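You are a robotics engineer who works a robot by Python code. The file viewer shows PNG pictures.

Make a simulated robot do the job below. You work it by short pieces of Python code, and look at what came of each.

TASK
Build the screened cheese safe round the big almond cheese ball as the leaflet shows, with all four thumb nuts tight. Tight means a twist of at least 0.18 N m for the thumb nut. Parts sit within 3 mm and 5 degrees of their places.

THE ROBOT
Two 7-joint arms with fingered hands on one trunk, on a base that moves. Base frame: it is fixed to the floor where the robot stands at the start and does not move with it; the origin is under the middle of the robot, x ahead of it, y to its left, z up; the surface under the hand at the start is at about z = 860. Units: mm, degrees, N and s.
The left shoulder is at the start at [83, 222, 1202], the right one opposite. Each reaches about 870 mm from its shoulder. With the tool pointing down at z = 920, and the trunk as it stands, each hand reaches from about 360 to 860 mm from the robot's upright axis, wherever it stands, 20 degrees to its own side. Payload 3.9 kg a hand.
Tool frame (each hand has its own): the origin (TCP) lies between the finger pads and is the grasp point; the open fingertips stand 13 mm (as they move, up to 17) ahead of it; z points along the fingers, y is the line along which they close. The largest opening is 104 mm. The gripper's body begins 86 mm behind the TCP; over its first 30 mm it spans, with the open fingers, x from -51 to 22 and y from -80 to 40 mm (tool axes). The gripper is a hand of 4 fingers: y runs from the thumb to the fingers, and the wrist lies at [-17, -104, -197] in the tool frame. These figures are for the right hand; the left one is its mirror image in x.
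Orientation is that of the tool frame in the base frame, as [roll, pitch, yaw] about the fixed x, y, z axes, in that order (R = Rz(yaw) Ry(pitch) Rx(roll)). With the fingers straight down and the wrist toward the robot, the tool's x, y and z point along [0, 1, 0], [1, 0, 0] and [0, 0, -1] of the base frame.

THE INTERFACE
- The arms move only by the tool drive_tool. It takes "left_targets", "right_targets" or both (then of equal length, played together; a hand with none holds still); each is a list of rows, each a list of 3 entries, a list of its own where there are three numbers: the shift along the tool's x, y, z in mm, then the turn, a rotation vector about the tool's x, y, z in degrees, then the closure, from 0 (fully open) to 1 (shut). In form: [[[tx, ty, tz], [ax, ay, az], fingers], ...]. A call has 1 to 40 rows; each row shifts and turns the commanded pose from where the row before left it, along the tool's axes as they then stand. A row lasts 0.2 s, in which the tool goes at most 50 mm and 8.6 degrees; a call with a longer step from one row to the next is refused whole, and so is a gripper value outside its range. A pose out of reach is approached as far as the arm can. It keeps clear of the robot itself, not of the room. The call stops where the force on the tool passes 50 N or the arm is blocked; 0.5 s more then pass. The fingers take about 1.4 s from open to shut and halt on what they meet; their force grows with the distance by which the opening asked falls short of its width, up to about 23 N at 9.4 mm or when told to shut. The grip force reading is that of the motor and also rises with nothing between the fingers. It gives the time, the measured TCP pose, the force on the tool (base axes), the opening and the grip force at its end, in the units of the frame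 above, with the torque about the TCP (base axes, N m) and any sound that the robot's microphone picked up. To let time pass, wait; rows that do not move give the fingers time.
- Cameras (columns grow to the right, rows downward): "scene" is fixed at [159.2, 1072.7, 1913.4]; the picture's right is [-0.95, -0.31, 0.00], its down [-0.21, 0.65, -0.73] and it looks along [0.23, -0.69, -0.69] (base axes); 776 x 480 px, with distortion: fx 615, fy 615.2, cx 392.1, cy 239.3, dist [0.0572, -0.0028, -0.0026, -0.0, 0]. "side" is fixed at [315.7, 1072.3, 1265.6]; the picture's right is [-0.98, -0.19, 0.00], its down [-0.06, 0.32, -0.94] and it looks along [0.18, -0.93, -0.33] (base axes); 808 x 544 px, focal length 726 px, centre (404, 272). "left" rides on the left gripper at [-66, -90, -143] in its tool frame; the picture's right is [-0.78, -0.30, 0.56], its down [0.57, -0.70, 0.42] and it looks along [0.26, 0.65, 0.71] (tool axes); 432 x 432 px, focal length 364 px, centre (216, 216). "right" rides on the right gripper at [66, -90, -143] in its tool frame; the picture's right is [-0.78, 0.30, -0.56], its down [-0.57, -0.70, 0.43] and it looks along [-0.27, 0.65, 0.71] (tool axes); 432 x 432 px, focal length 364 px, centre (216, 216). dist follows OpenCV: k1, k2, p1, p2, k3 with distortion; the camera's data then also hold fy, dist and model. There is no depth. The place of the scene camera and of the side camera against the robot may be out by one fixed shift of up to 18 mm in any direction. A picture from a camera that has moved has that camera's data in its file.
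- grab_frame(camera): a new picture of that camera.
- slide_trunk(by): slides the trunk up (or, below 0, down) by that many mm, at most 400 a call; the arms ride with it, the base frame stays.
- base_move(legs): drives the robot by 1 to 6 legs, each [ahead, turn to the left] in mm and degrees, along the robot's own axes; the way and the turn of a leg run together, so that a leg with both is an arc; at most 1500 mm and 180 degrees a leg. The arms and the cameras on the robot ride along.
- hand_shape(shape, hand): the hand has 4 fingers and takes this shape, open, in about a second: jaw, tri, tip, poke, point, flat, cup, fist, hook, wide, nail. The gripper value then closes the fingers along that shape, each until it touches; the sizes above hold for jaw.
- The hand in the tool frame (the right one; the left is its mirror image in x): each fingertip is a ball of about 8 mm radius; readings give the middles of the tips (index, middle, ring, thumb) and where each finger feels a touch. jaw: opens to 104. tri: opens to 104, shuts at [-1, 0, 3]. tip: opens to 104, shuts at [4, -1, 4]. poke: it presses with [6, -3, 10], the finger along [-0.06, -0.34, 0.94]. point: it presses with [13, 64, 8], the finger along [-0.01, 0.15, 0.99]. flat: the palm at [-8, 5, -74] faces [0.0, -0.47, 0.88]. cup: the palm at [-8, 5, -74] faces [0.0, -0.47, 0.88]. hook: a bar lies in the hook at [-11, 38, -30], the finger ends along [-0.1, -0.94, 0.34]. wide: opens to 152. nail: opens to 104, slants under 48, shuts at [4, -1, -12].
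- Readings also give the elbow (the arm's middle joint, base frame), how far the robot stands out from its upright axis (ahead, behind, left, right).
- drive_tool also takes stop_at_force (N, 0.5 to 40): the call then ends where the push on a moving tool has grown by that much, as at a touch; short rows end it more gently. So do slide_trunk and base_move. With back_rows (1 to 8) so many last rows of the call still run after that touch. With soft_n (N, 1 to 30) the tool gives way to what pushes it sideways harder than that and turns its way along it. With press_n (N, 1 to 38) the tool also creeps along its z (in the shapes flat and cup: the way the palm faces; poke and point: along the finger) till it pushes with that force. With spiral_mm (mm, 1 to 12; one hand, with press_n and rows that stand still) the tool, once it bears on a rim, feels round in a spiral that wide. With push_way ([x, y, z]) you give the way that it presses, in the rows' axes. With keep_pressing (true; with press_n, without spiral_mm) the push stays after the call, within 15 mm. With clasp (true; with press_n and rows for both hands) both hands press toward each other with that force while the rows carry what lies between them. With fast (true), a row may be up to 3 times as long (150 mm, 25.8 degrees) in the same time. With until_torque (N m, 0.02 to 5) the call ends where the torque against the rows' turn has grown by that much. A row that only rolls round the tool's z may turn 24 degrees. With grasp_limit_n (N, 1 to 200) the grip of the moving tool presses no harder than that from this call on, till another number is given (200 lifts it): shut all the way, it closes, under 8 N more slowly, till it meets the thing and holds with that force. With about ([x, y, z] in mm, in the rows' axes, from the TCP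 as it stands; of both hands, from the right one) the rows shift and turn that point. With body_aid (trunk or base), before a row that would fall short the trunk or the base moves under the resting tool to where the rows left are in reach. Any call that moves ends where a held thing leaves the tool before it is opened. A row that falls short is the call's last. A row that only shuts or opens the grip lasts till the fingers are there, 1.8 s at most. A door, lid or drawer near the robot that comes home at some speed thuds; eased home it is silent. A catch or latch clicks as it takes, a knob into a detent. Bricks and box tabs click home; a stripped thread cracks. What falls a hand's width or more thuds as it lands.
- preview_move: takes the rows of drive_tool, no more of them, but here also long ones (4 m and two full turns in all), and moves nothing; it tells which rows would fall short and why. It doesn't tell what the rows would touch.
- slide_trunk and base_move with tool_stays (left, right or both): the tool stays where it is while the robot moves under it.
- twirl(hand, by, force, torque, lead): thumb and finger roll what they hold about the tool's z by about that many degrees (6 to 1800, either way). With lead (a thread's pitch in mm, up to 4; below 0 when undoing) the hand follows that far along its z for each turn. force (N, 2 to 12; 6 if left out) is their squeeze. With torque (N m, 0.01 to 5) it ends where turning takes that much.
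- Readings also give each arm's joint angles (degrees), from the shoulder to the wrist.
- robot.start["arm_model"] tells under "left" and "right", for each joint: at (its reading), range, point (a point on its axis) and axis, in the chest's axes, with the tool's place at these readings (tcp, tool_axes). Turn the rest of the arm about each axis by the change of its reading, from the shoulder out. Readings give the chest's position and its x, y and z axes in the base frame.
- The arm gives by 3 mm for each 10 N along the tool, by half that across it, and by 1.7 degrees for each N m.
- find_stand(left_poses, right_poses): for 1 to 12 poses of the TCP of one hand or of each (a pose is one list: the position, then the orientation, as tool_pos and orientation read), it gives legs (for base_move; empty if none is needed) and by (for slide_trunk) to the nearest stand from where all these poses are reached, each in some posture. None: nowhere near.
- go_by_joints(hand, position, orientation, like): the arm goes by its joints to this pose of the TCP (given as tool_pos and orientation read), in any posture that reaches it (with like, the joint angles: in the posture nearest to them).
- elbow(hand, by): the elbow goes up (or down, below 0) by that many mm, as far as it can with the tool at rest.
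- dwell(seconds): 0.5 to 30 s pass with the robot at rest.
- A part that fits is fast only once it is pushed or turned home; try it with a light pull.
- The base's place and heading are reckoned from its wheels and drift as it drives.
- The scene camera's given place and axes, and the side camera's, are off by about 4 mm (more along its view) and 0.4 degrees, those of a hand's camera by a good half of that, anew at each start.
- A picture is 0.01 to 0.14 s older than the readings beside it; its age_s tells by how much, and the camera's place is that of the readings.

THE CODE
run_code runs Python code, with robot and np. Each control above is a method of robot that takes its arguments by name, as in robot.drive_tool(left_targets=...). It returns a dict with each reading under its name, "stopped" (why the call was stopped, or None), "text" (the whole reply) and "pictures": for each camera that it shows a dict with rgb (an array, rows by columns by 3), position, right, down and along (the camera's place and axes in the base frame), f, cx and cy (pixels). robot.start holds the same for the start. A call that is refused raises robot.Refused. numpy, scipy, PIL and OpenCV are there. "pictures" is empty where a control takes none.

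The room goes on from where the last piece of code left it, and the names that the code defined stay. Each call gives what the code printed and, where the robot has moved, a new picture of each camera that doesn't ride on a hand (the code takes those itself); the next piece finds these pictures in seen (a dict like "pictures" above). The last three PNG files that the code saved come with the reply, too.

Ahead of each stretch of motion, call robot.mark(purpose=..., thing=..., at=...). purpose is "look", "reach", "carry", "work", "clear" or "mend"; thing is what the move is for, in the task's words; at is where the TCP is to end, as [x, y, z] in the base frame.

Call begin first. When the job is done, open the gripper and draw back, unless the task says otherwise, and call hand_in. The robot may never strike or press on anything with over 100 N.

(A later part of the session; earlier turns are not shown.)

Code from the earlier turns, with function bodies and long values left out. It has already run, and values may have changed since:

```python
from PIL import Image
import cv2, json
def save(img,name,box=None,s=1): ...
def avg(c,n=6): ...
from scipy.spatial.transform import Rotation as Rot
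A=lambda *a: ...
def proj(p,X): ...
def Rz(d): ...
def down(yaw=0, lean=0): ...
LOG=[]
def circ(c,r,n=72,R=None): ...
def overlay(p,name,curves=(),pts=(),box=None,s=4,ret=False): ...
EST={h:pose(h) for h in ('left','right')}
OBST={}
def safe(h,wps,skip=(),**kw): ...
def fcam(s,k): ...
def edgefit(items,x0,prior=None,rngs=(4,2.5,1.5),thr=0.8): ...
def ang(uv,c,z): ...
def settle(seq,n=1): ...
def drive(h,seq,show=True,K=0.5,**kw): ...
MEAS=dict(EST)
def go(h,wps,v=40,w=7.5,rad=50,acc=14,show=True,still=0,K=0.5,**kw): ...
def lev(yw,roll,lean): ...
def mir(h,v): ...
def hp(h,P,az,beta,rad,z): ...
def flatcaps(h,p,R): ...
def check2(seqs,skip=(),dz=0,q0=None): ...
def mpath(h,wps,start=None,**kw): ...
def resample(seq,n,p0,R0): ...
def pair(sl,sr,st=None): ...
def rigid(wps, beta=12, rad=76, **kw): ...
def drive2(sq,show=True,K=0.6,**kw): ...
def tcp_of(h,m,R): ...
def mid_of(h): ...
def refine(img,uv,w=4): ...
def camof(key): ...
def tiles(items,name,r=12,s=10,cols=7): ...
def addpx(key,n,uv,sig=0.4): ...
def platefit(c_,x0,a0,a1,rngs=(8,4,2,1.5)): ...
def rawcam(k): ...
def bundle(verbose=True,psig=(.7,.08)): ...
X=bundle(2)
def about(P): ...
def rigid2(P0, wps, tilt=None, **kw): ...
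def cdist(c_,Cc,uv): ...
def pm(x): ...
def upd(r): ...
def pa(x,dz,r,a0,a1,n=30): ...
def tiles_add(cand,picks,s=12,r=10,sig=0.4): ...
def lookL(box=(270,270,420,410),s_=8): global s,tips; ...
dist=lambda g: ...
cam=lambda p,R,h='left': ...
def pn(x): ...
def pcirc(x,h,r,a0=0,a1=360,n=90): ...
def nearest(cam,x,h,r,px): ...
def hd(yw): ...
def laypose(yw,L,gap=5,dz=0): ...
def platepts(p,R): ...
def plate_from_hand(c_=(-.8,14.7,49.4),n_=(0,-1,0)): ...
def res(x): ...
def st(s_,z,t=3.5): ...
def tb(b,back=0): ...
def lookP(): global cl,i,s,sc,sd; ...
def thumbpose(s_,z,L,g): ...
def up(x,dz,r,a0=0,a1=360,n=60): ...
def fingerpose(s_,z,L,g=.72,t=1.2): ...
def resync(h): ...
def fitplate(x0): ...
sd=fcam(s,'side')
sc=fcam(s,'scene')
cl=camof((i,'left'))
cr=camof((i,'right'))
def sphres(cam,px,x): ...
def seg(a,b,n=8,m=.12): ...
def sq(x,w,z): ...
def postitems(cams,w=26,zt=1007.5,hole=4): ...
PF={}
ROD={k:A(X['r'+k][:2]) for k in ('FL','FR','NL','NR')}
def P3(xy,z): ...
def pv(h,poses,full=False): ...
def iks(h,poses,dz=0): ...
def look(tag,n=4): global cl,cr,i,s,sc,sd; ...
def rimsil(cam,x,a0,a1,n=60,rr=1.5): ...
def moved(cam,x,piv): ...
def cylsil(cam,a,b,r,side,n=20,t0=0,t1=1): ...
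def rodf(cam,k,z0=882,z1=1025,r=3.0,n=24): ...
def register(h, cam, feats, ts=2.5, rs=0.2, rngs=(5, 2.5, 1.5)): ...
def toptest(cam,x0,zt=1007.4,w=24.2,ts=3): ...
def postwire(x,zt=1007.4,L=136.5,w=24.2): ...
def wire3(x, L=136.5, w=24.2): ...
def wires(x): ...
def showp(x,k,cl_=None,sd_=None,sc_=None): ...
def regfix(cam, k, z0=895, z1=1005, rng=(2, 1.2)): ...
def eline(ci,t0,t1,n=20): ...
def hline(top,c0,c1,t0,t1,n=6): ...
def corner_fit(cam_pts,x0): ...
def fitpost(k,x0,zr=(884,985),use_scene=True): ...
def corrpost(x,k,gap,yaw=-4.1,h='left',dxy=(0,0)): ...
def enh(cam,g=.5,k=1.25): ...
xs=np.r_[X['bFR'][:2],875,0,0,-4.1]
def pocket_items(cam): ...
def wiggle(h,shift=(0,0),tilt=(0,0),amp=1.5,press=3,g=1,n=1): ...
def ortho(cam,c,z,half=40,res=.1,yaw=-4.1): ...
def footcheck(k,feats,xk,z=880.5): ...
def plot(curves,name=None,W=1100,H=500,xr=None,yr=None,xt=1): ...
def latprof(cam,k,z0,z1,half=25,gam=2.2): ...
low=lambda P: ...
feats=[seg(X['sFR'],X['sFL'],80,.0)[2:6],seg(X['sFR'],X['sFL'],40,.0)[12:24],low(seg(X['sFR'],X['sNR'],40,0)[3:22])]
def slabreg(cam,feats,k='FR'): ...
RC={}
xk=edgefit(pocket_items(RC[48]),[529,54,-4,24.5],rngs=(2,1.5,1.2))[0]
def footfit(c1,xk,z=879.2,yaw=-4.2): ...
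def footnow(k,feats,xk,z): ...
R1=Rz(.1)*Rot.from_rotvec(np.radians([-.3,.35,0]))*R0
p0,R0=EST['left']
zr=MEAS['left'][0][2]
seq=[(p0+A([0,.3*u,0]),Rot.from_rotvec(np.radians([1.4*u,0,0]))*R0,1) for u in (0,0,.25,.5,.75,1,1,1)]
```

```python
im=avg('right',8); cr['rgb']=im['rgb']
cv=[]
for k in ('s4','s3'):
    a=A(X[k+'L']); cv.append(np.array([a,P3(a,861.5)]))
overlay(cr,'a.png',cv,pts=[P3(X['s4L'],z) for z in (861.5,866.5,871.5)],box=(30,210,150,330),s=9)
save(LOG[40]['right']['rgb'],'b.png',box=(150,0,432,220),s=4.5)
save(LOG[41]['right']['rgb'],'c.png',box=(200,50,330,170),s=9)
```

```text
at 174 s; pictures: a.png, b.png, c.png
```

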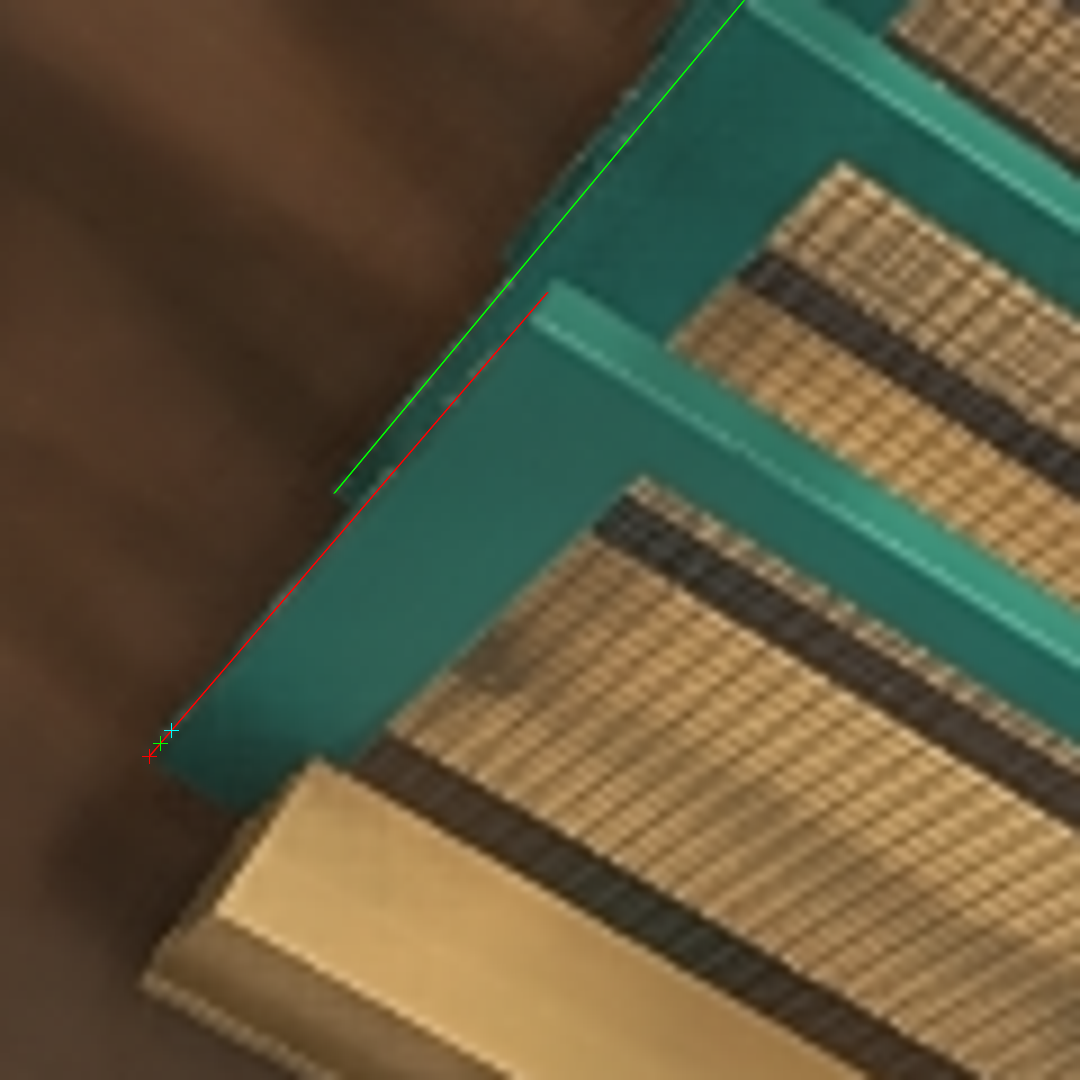

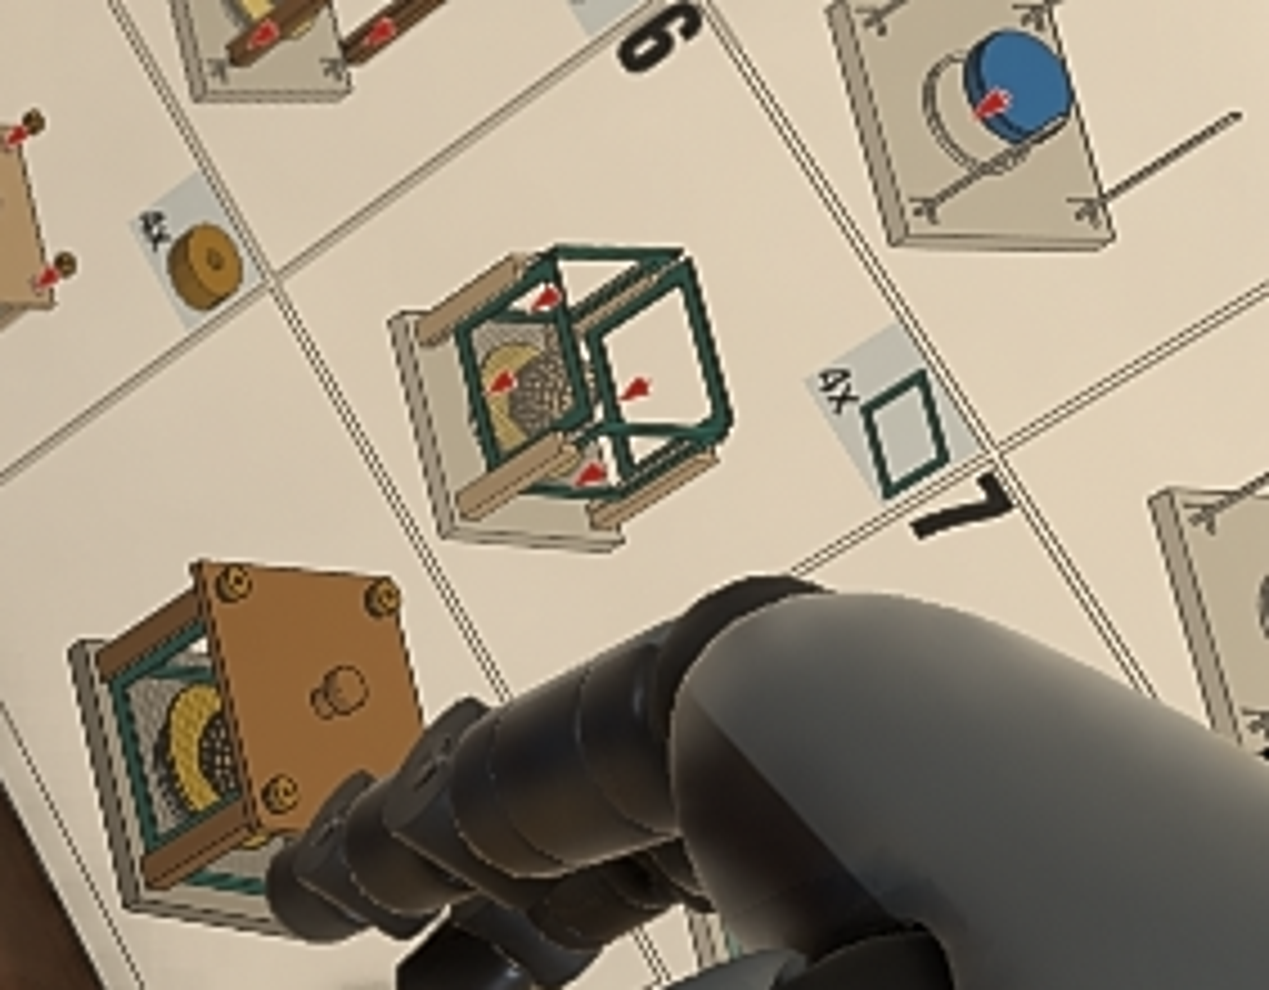

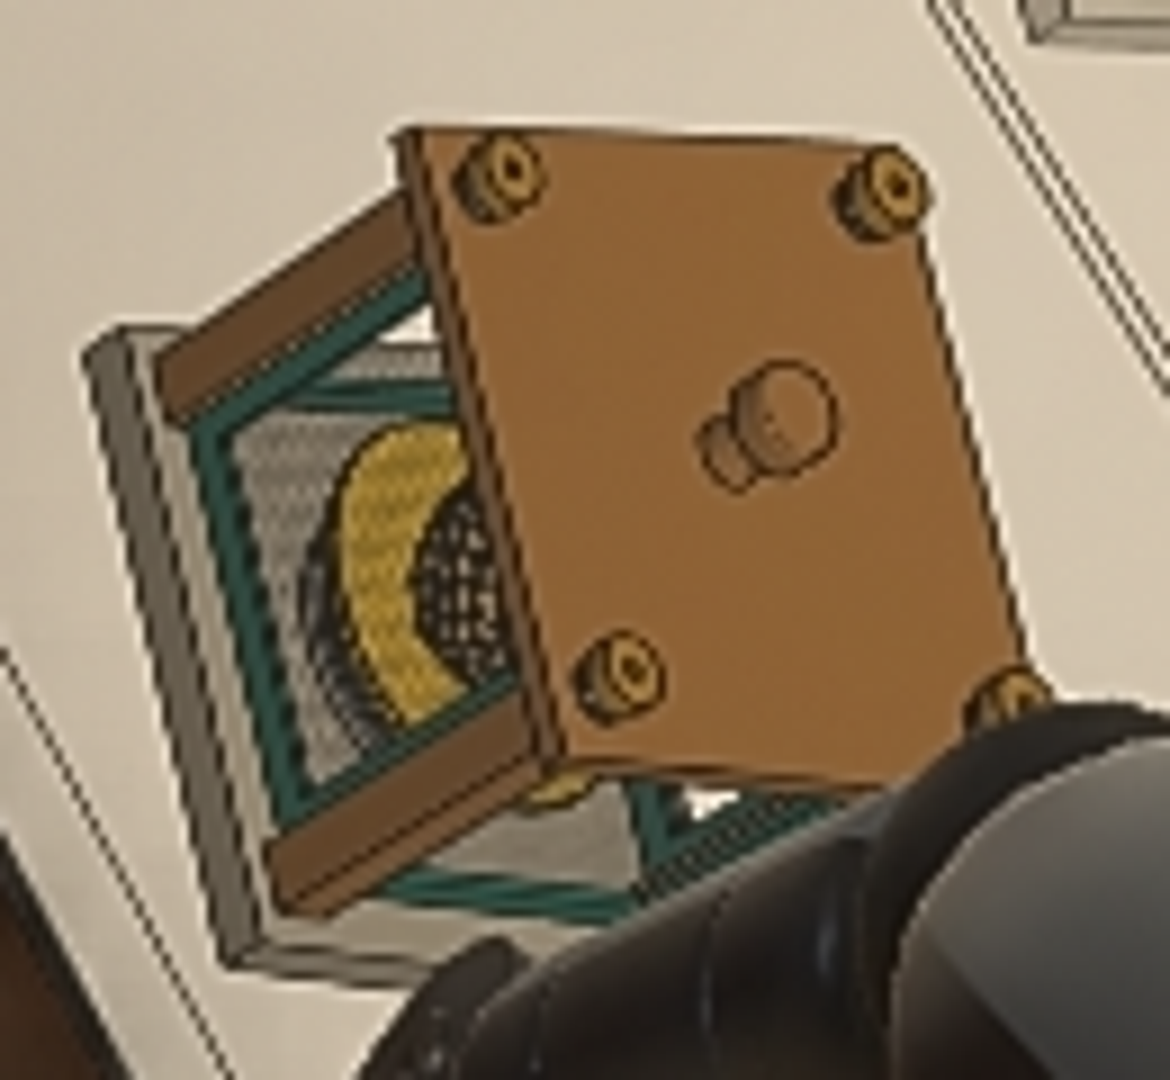

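```python
for j in (45,46):
    c_=camof((j,'left')); x=footfit(c_,A([431.4,526.1]),871.3,-14.3); print(j,x.round(2).tolist(),edgefit.sd.round(2).tolist())
def halfedge(cam,a,b,nrm,half=3,n=25):
    # edge position along nrm (mm), from linear-light profile of luminance
    t=np.arange(-half,half+.01,.05); P=seg(a,b,n,0)[:,None,:]+t[None,:,None]*A(nrm); uv=(proj(cam,P)-.5).astype(np.float32)
    im=((np.asarray(cam['rgb'])/255.).astype(np.float32)**2.2).mean(2); pr=cv2.remap(im,uv[...,0],uv[...,1],cv2.INTER_CUBIC).mean(0)
    g=np.abs(np.gradient(pr)); k=g.argmax(); w=g*(g>.3*g[k])*(np.abs(t-t[k])<1.6); return (w@t/w.sum()).round(2),t,pr
# post 2 top, seen in picture 45
c_=camof((45,'left')); y2,e=toptest(c_,PF['p2']); print(y2)
c_=camof((44,'left')); y2,e=toptest(c_,PF['p2']); q=sq(y2,24,y2[3])
print('post',[halfedge(c_,q[k]*.92+q[(k+1)%4]*.08,q[k]*.68+q[(k+1)%4]*.32,((q[k]+q[(k+1)%4])/2-P3(y2,y2[3]))/12,2.5)[0] for k in range(4)])
for j,h,kk in ((48,'left','FR'),(49,'left','FR'),(42,'right','FL'),(43,'right','FL'),(43,'right','FR')):
    c_=RC[j] if h=='left' else camof((j,h)); x_,e=edgefit(pocket_items(c_),[*X['b'+kk][:2],-4.1,24.5],prior=lambda x:A([(x[2]+4.1)/.2]),rngs=(4,2,1.2)); q=sq(x_,24,879.2)
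    print(j,kk,x_.round(1),[halfedge(c_,q[k]*.8+q[(k+1)%4]*.2,q[k]*.2+q[(k+1)%4]*.8,((q[k]+q[(k+1)%4])/2-P3(x_,879.2))/12,2.5)[0] for k in range(4)])
```

```text
45 [432.42, 526.04, 871.29, 0.11, -0.2, -14.3, 23.78, 135.98] [0.14, 0.08, 0.1, 0.05, 0.09, 0.34, 0.08, 0.16]
46 [431.27, 525.15, 871.31, -0.31, 0.04, -12.55, 23.83, 136.02] [0.14, 0.09, 0.1, 0.05, 0.09, 0.33, 0.08, 0.15]
[ 417.5  467.7  -14.2 1007.2]
post [np.float64(-0.17), np.float64(-0.0), np.float64(-0.04), np.float64(-0.07)]
48 FR [528.1  54.1  -4.1  24. ] [np.float64(0.22), np.float64(0.39), np.float64(0.33), np.float64(0.65)]
49 FR [528.2  54.1  -4.1  24. ] [np.float64(0.39), np.float64(0.35), np.float64(0.37), np.float64(0.62)]
42 FL [539.2 233.4  -4.1  24.9] [np.float64(0.56), np.float64(0.52), np.float64(0.48), np.float64(0.51)]
43 FL [539.6 234.5  -4.1  25.1] [np.float64(0.6), np.float64(0.55), np.float64(0.77), np.float64(0.48)]
43 FR [526.8  55.6  -4.1  24.9] [np.float64(0.5), np.float64(0.45), np.float64(0.56), np.float64(0.56)]
at 174 s; pictures: none, as the robot has not moved
```

```python
sdn=dict(sd); sdn['rgb']=avg('side',16)['rgb']; scn=dict(sc); scn['rgb']=avg('scene',16)['rgb']
def vprof(cam,xy,z0,z1,lat=(-9,-4),gam=2.2):
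    zs=np.arange(z0,z1,.1); t=np.linspace(*lat,8)
    P=P3(xy,0)+t[:,None,None]*hd(-4.1)+zs[None,:,None]*A([0,0,1]); uv=(proj(cam,P)-.5).astype(np.float32)
    im=(np.asarray(cam['rgb'])/255.).astype(np.float32)**gam
    return zs,cv2.remap(im,uv[...,0],uv[...,1],cv2.INTER_CUBIC).mean(0)
fy=P3(ROD['FR'],0)+hd(85.9)*12
cv=[];cv2_=[]
for nm,c_ in (('side',sdn),('scene',scn)):
    z,pr=vprof(c_,fy,1004,1026,(-10,-4)); cv.append((z,pr[:,0]/pr[:,0].max(),nm))
    z,pr=vprof(c_,fy,868,890,(4,10)); cv2_.append((z,pr[:,2]/pr[:,2].max(),nm))
Image.fromarray(np.vstack([plot(cv),plot(cv2_)])).save('a.png')
o=[]
for j,kk in ((42,'FL'),(43,'FR')):
    c_=camof((j,'right')); x_,e=edgefit(pocket_items(c_),[*X['b'+kk][:2],-4.1,24.5],prior=lambda x:A([(x[2]+4.1)/.2]),rngs=(4,2,1.2)); u=np.round(np.ravel(proj(c_,P3(x_,879.2))))
    o.append(overlay(c_,'',[np.array(sq(x_,25,879.2)),np.array(sq(x_,25,875.2)),circ(P3(x_,875.2),3)],box=(u[0]-25,u[1]-25,u[0]+25,u[1]+25),s=12,ret=True))
Image.fromarray(np.hstack(o)).save('b.png')
```

```text
at 174 s; pictures: a.png, b.png
```

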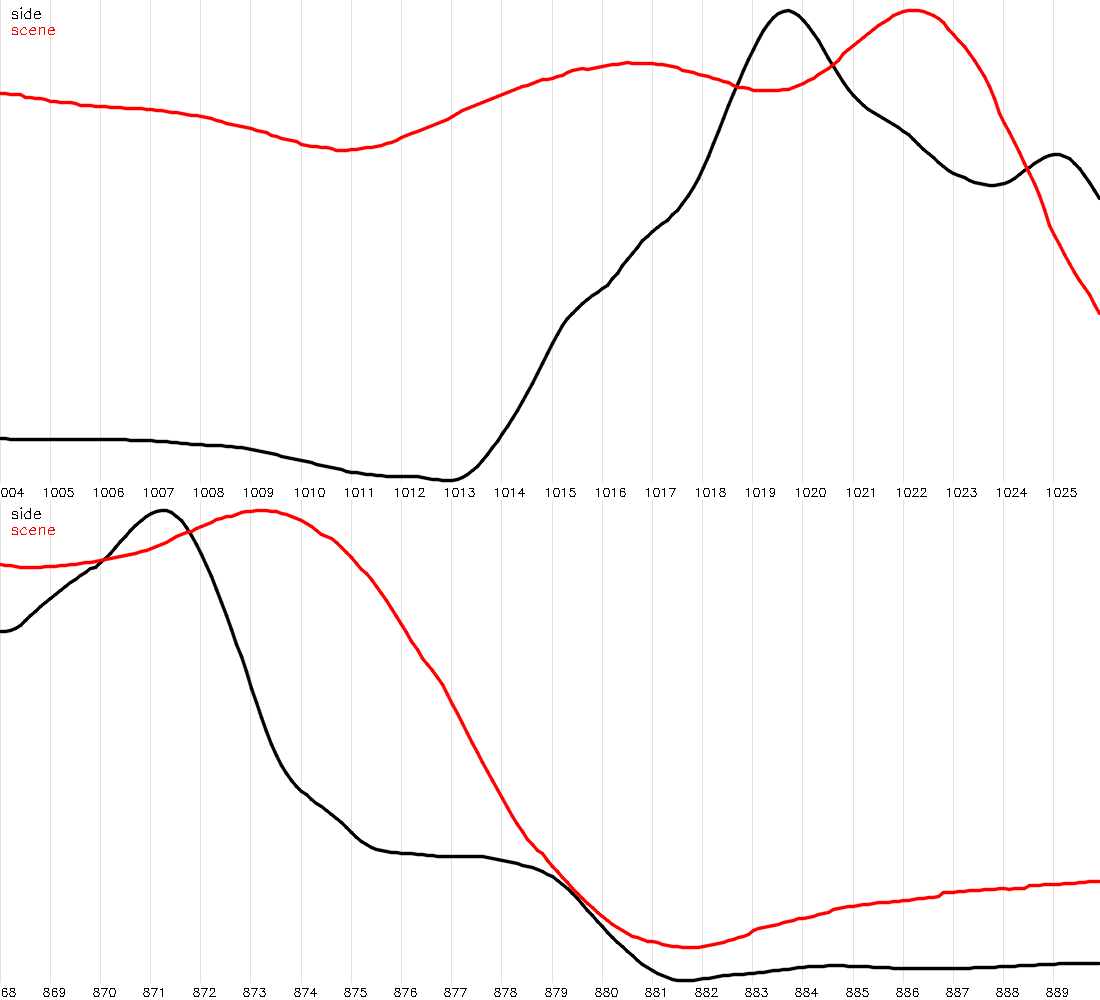

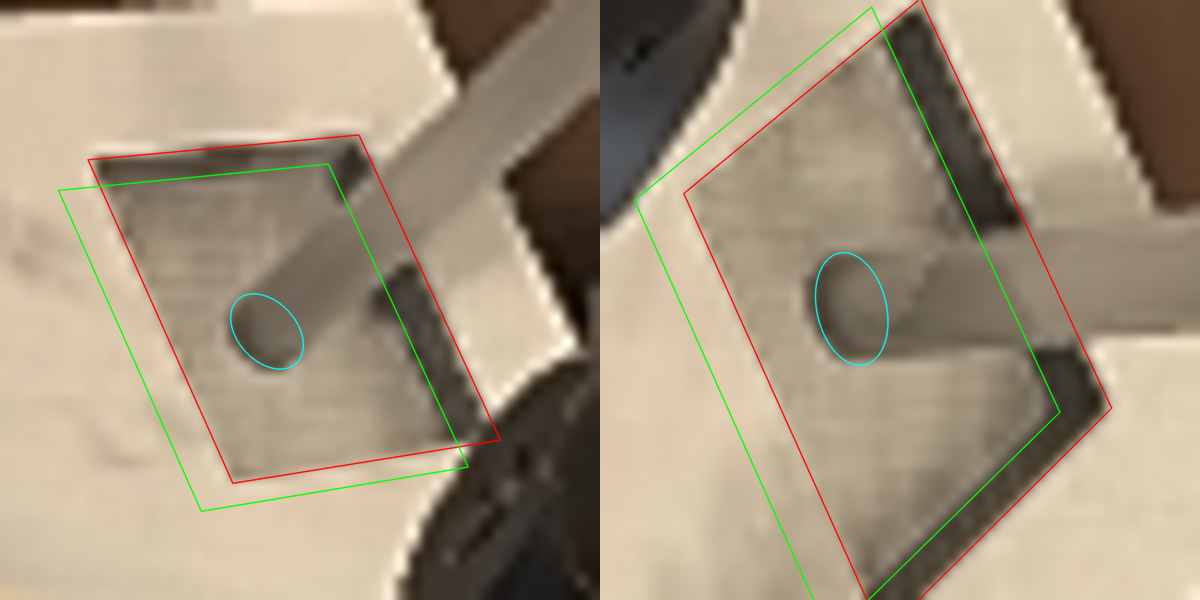

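```python
o=[]
for rng_ in ((1160,1186),(1010,1050)):
    cv=[]
    for j,zoff in ((48,0),(49,17)):
        c_=fcam(LOG[j],'side'); z,pr=vprof(c_,fy,rng_[0]-zoff,rng_[1]-zoff,(5,9) if rng_[0]<1100 else (-9,-4)); cv.append((z+zoff,pr[:,1]/pr[:,1].max(),j))
    o.append(plot(cv,xt=2))
Image.fromarray(np.vstack(o)).save('a.png')
c_=fcam(LOG[48],'side')
overlay(c_,'b.png',[],pts=[P3(fy,z)+hd(-4.1)*12 for z in (1030,1035,1040,1170,1175)],box=(370,75,425,195),s=9)
overlay(sdn,'c.png',[np.array(sq(PF['p2'],24,z)) for z in (871.3,867.4)]+[np.array([P3(PF['p1'],871.3),P3(PF['p1'],896.3)])],box=(335,420,455,525),s=9)
```

```text
at 174 s; pictures: a.png, b.png, c.png
```

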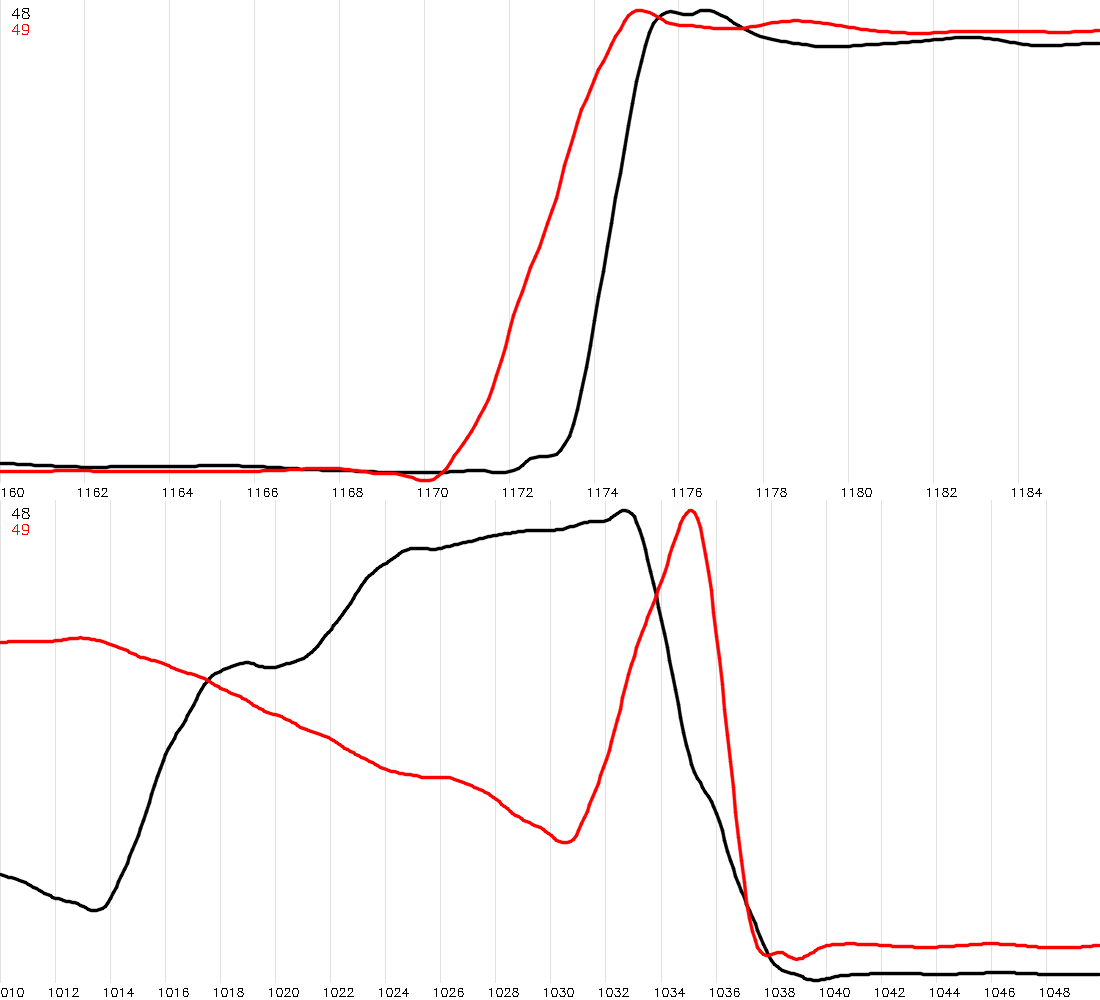

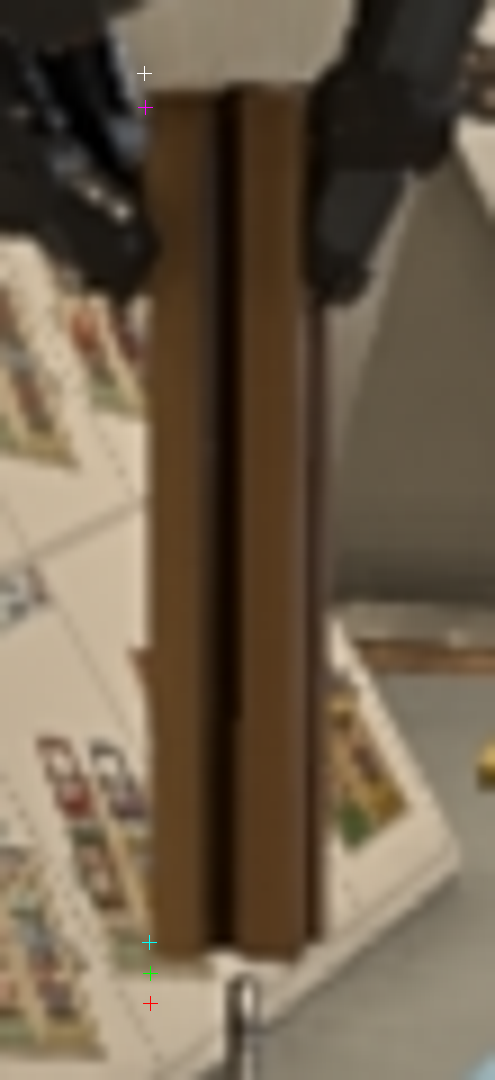

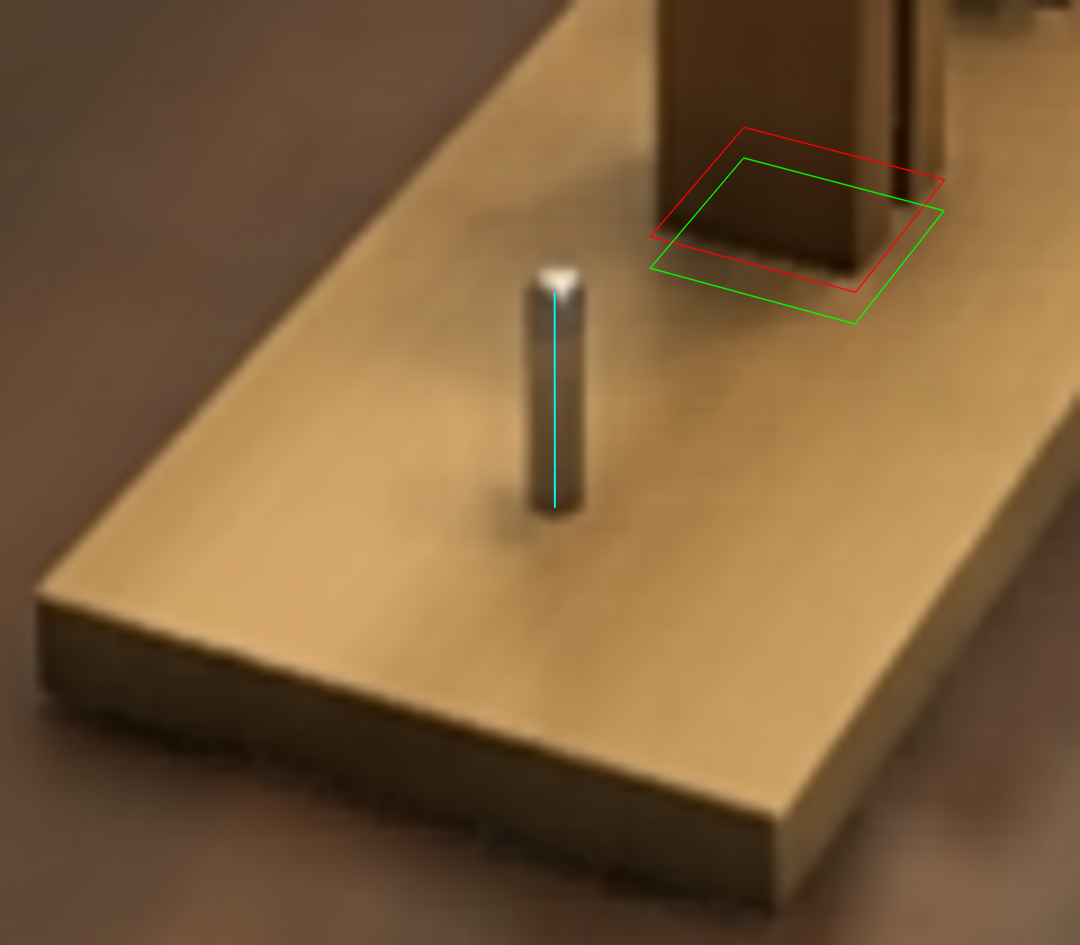

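```python
p0,R0=EST['left']; zr=992.7; seq=[]
for k in range(1,15):
    w=np.clip(k/3,0,1); u=np.clip((k-3)/8,0,1)
    seq.append((p0+A([.4*w+1.4*u,.8*w,0]),Rz(-.1*w)*Rot.from_rotvec(np.radians([.6*w,-2.6*u,0]))*R0,1))
r=drive('left',seq,press_n=2,push_way=R0.inv().apply([0,0,-1]).tolist()); print('sank',zr-MEAS['left'][0][2])
x=footnow('FR',feats,xk,879.2)
overlay(sd,'a.png',wires(xs),box=(360,170,440,300),s=7)
```

```text
t 176.9 stopped: None
  left [530.6, 53.1, 989.1] [177.5, -1.9, 84.6] F [-1.5, 0.3, 0.1] T [-0.02, 0.08, 0.02] w 16.2 g 19.5 el [190.0, 321.2, 1265.0] q [45.0, 13.5, -83.3, 78.9, 7.1, -55.0, 71.4]
    left_mean force : [-1.34, 0.14, -0.12]
    left_touch : [[-8.0, 9.8, 2.9], [10.9, 9.7, 2.8], None, [0.8, -13.3, 1.6]]
    right_mean force : [0.14, -0.21, 0.33]
    left joints allow a turn about the tool's z of : [50.0, -50.0]
  fused [530.43  52.47 989.43] meas-target [-0.02 -0.83 -2.7 ] [0.34 0.55 0.01] rows 14
sank 3.27201576563084
reg [0.44, -0.78, 0.0] off [-0.39, -1.01] z 879.2 tilt,yaw [0.29, -0.36, -4.37]
at 177 s; pictures: scene, side, b.png, a.png
```

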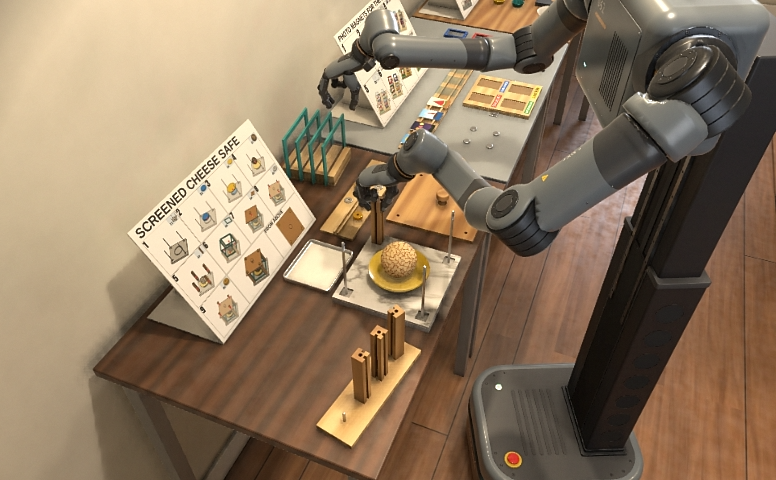

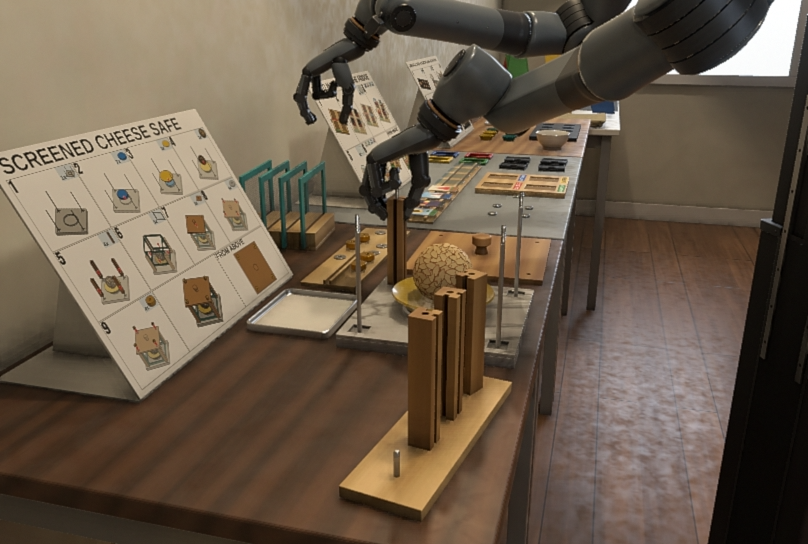

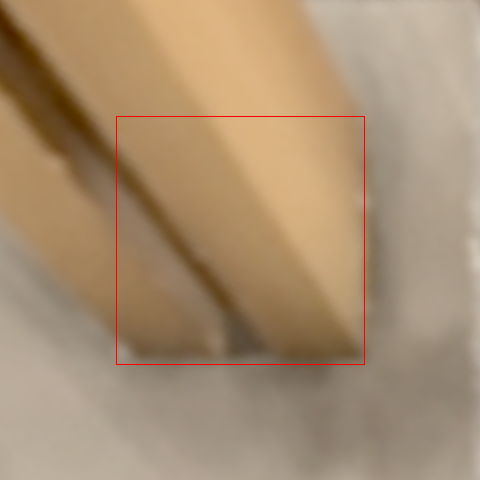

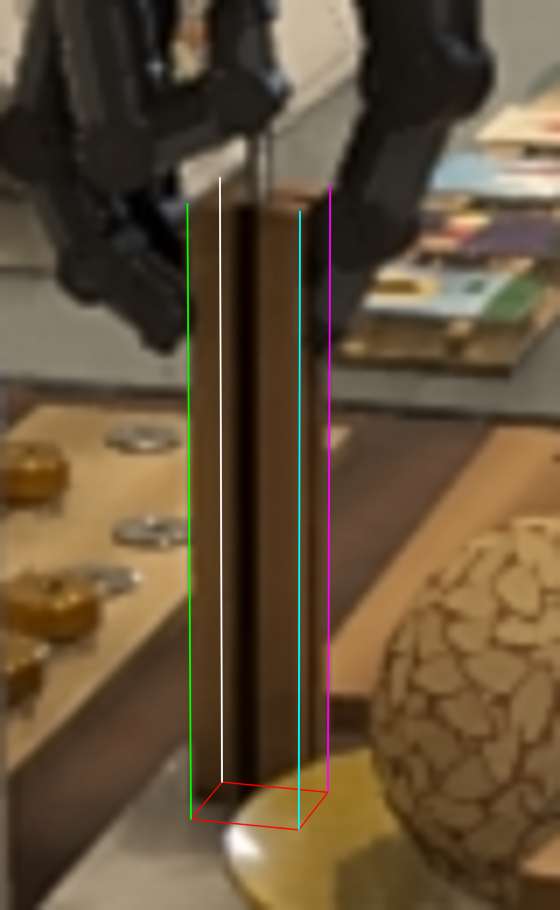

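```python
p0,R0=EST['left']
seq=[(p0+A([-.9*u,0,0]),Rot.from_rotvec(np.radians([0,1.6*u,0]))*R0,1) for u in (.33,.66,1,1,1,1)]
r=drive('left',seq,press_n=6,push_way=R0.inv().apply([0,0,-1]).tolist()); print('sank',zr-MEAS['left'][0][2])
def topz(k,lat=(-10,-4),z0=1002,z1=1020):
    c_=dict(sd); c_['rgb']=avg('side',8)['rgb']; z,pr=vprof(c_,P3(ROD[k],0)+hd(85.9)*12,z0,z1,lat); return z,pr[:,0]
z,pr=topz('FR'); plot([(z,pr,'FR')],'a.png',H=300)
```

```text
t 178.3 stopped: None
  left [529.7, 52.1, 987.5] [178.8, -1.8, 84.6] F [-0.4, 0.5, 4.7] T [0.0, 0.09, -0.01] w 16.7 g 19.8 el [189.5, 317.4, 1267.8] q [45.4, 13.0, -83.1, 78.1, 9.1, -55.2, 70.2]
    left_mean force : [-0.3, 0.58, 5.19]
    left_touch : [[-8.4, 10.2, 3.0], [10.8, 9.1, 2.6], None, [-0.1, -13.6, 0.7]]
    right_mean force : [0.13, 0.4, -0.32]
    left joints allow a turn about the tool's z of : [50.0, -50.0]
  fused [529.72  52.18 988.2 ] meas-target [ 0.19 -0.28 -1.23] [ 0.04 -0.26 -0.01] rows 6
sank 4.50151765276496
at 178 s; pictures: scene, side, a.png
```

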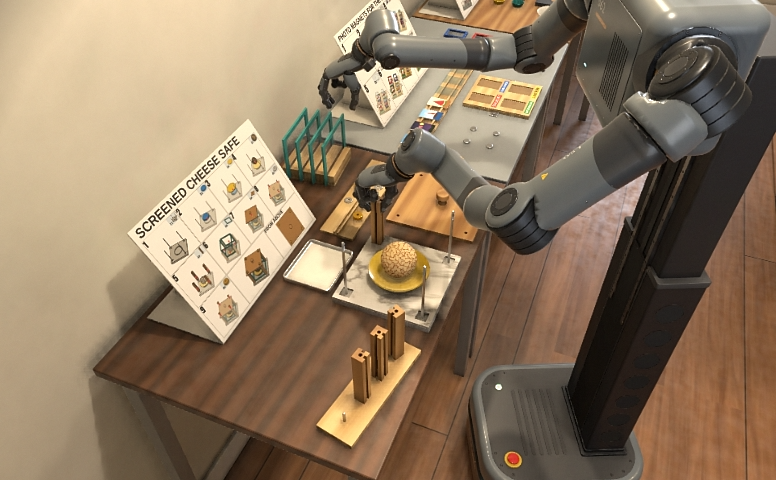

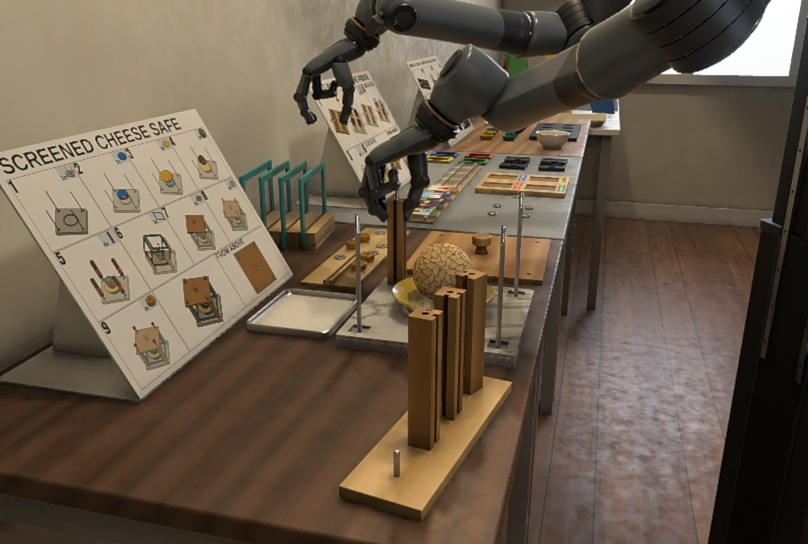

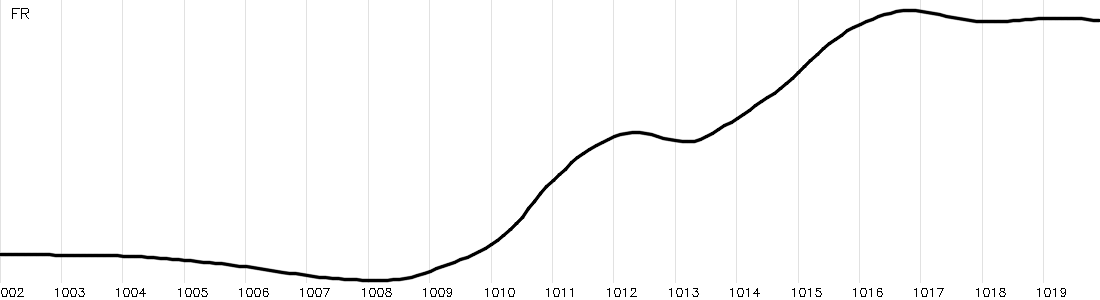

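```python
OBST.pop('post1',None); OBST['postFR']=(P3(ROD['FR'],875),P3(ROD['FR'],1000),17)
p0,R0=EST['left']
robot.mark(purpose='clear',thing='post',at=(p0+A([0,0,75])).round().tolist())
r=drive('left',[(p0,R0,.8),(p0+A([0,0,.5]),R0,.7),(p0+A([0,0,3]),R0,.6)],K=0,show=False)
Rg=down(PF['p4'][2])
wps=[(p0+A([0,0,85]),R0,.6),(P3(PF['p4'],1095),Rg,.6),(P3(PF['p4'],1050),Rg,.6)]
if safe('left',wps):
    robot.mark(purpose='reach',thing='post',at=P3(PF['p4'],985).round().tolist())
    r=go('left',wps,v=40,rad=40,K=0,still=1)
    look('over p4',6)
    y4,e=toptest(cl,PF['p4']); print(y4,e,edgefit.sd)
    overlay(cl,'b.png',postwire(y4,L=134.5),s=2.5)
```

```text
check ({'upper': (242, 'rodNL'), 'fore': (132, 'rodNR'), 'hand': (52, 'rodFR'), 'cam': (124, 'rodNR')}, np.float64(0.1), array([ 43.,  78., -81., 118.,  51., -22.,  17.])) every row is in reach
t 183.8 stopped: None
  left [385.3, 355.4, 1046.8] [-179.9, 0.2, 60.5] F [0.2, 0.3, 0.2] T [0.0, 0.01, 0.01] w 42.9 g 0.1 el [24.5, 522.5, 1426.5] q [44.7, 77.6, -83.1, 117.7, 51.9, -21.1, 17.1]
    left joints allow a turn about the tool's z of : [0.0, -150.0]
  fused [ 385.06  355.54 1046.52] meas-target [-2.42  2.54 -3.48] [-0.13  0.15 -0.09] rows 16
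[ 386.2  352.6  -30.  1007.3] 0.06804002810415305 [0.2 0.1 0.5 0.4]
at 184 s; pictures: scene, side, b.png
```

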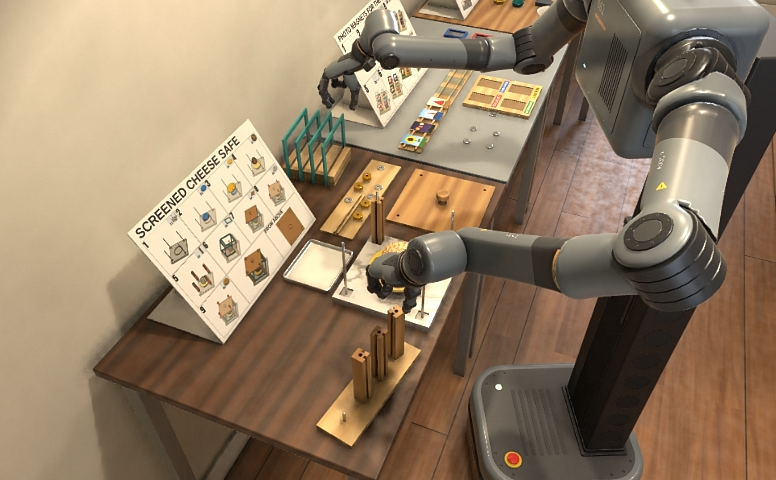

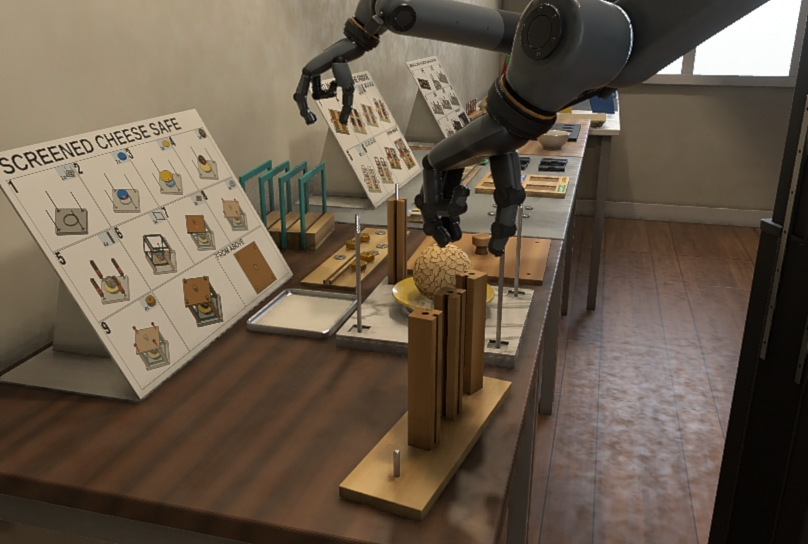

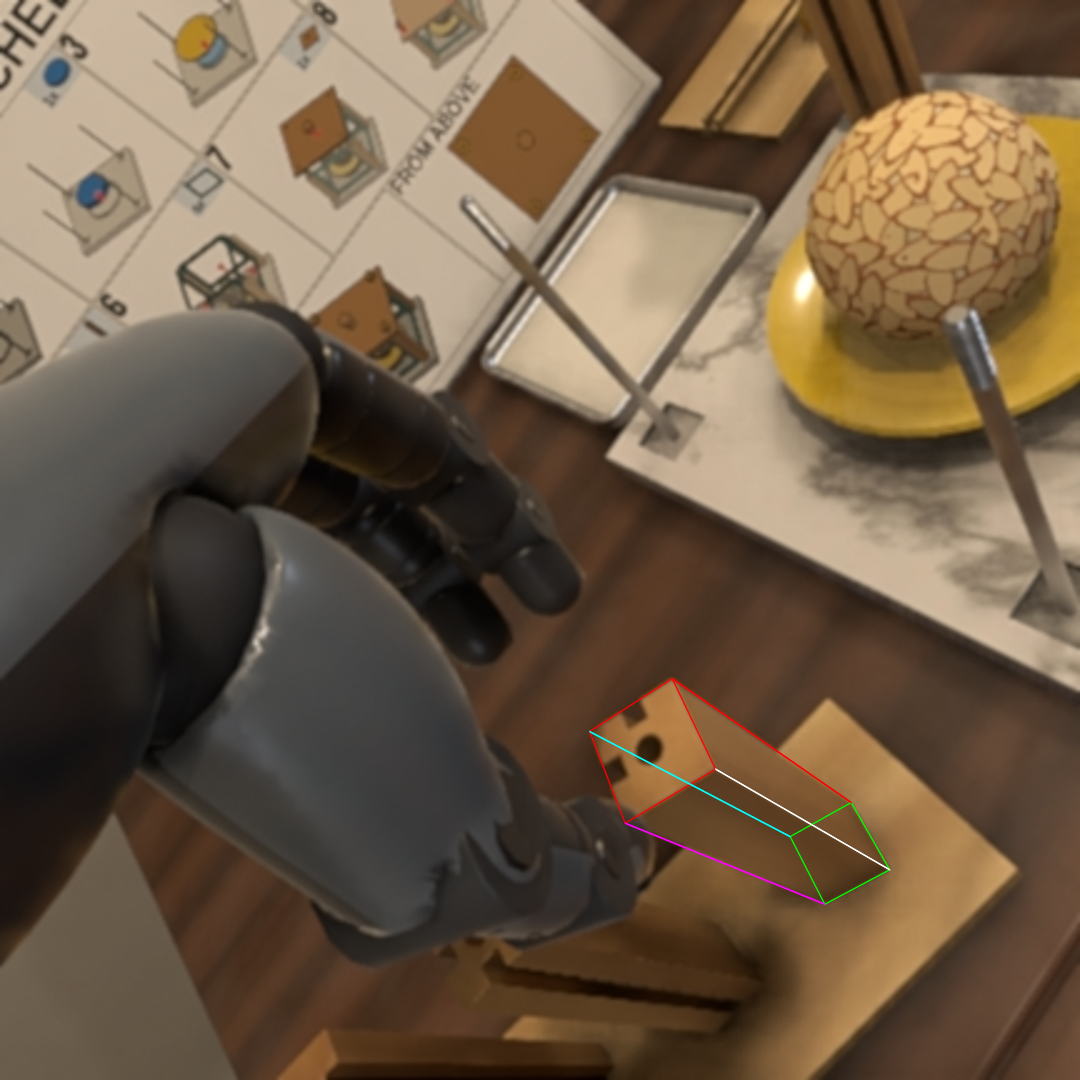

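```python
def sync(h,k=1): 
    p,R=EST[h]; pm,Rm=MEAS[h]; EST[h]=(p+k*(pm-p),Rot.from_rotvec(k*(Rm*R.inv()).as_rotvec())*R)
sync('left',.9)
def downto(y,z=985,g=.62,yaw=None):
    Rg=down(y[2] if yaw is None else yaw); tgt=P3(y,z)-Rg.apply([.8,0,0])
    r=go('left',[(tgt+A([0,0,35]),Rg,g),(tgt,Rg,g)],v=22,acc=9,rad=10,still=1,K=0)
    look('at post',6); p,R=MEAS['left']; yaw=y[2] if yaw is None else yaw
    it=[(cl,eline(3,.3,.95,30)),(cl,eline(1,.02,.5,25)),(cl,eline(2,.1,.9,15)),(cl,hline(1,2,3,.1,.9,10)),(cl,hline(1,1,2,.68,.92,3)),(cl,hline(1,3,0,.08,.33,4))]
    x,e=edgefit(it,np.r_[y[:2],872.6,0,0,yaw,23.9,134.8],prior=lambda x:A([(x[6]-23.8)/.2,(x[7]-134.8)/.3,(x[2]-872.6)/1,x[3]/.15,x[4]/.15]),rngs=(4,2,1.2))
    b,t=wire3(x,x[7],x[6]); c_=np.mean(t,0)*.8+np.mean(b,0)*.2; off=R.inv().apply(c_-p); print(x.round(2).tolist(),'post in tool',off)
    overlay(cl,'b.png',[np.array(b),np.array(t)]+[np.array([u,v]) for u,v in zip(b,t)],box=(150,180,400,432),s=4); return x,off
x4,off=downto(y4)
```

```text
t 185.3 stopped: None
  left [387.4, 351.1, 983.0] [179.9, -0.2, 59.9] F [-0.7, 0.0, 0.8] T [0.03, -0.01, 0.01] w 40.3 g 0.1 el [33.0, 512.7, 1382.1] q [38.6, 69.0, -82.7, 107.6, 45.1, -17.6, 17.4]
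    left joints allow a turn about the tool's z of : [0.0, -160.0]
  fused [387.75 350.87 983.74] meas-target [ 1.96 -1.   -1.26] [ 0.09 -0.26 -0.04] rows 7
[386.13, 351.79, 872.73, 0.08, -0.01, -30.59, 23.83, 134.81] post in tool [-0.2 -1.8  3.2]
at 185 s; pictures: scene, side, b.png
```

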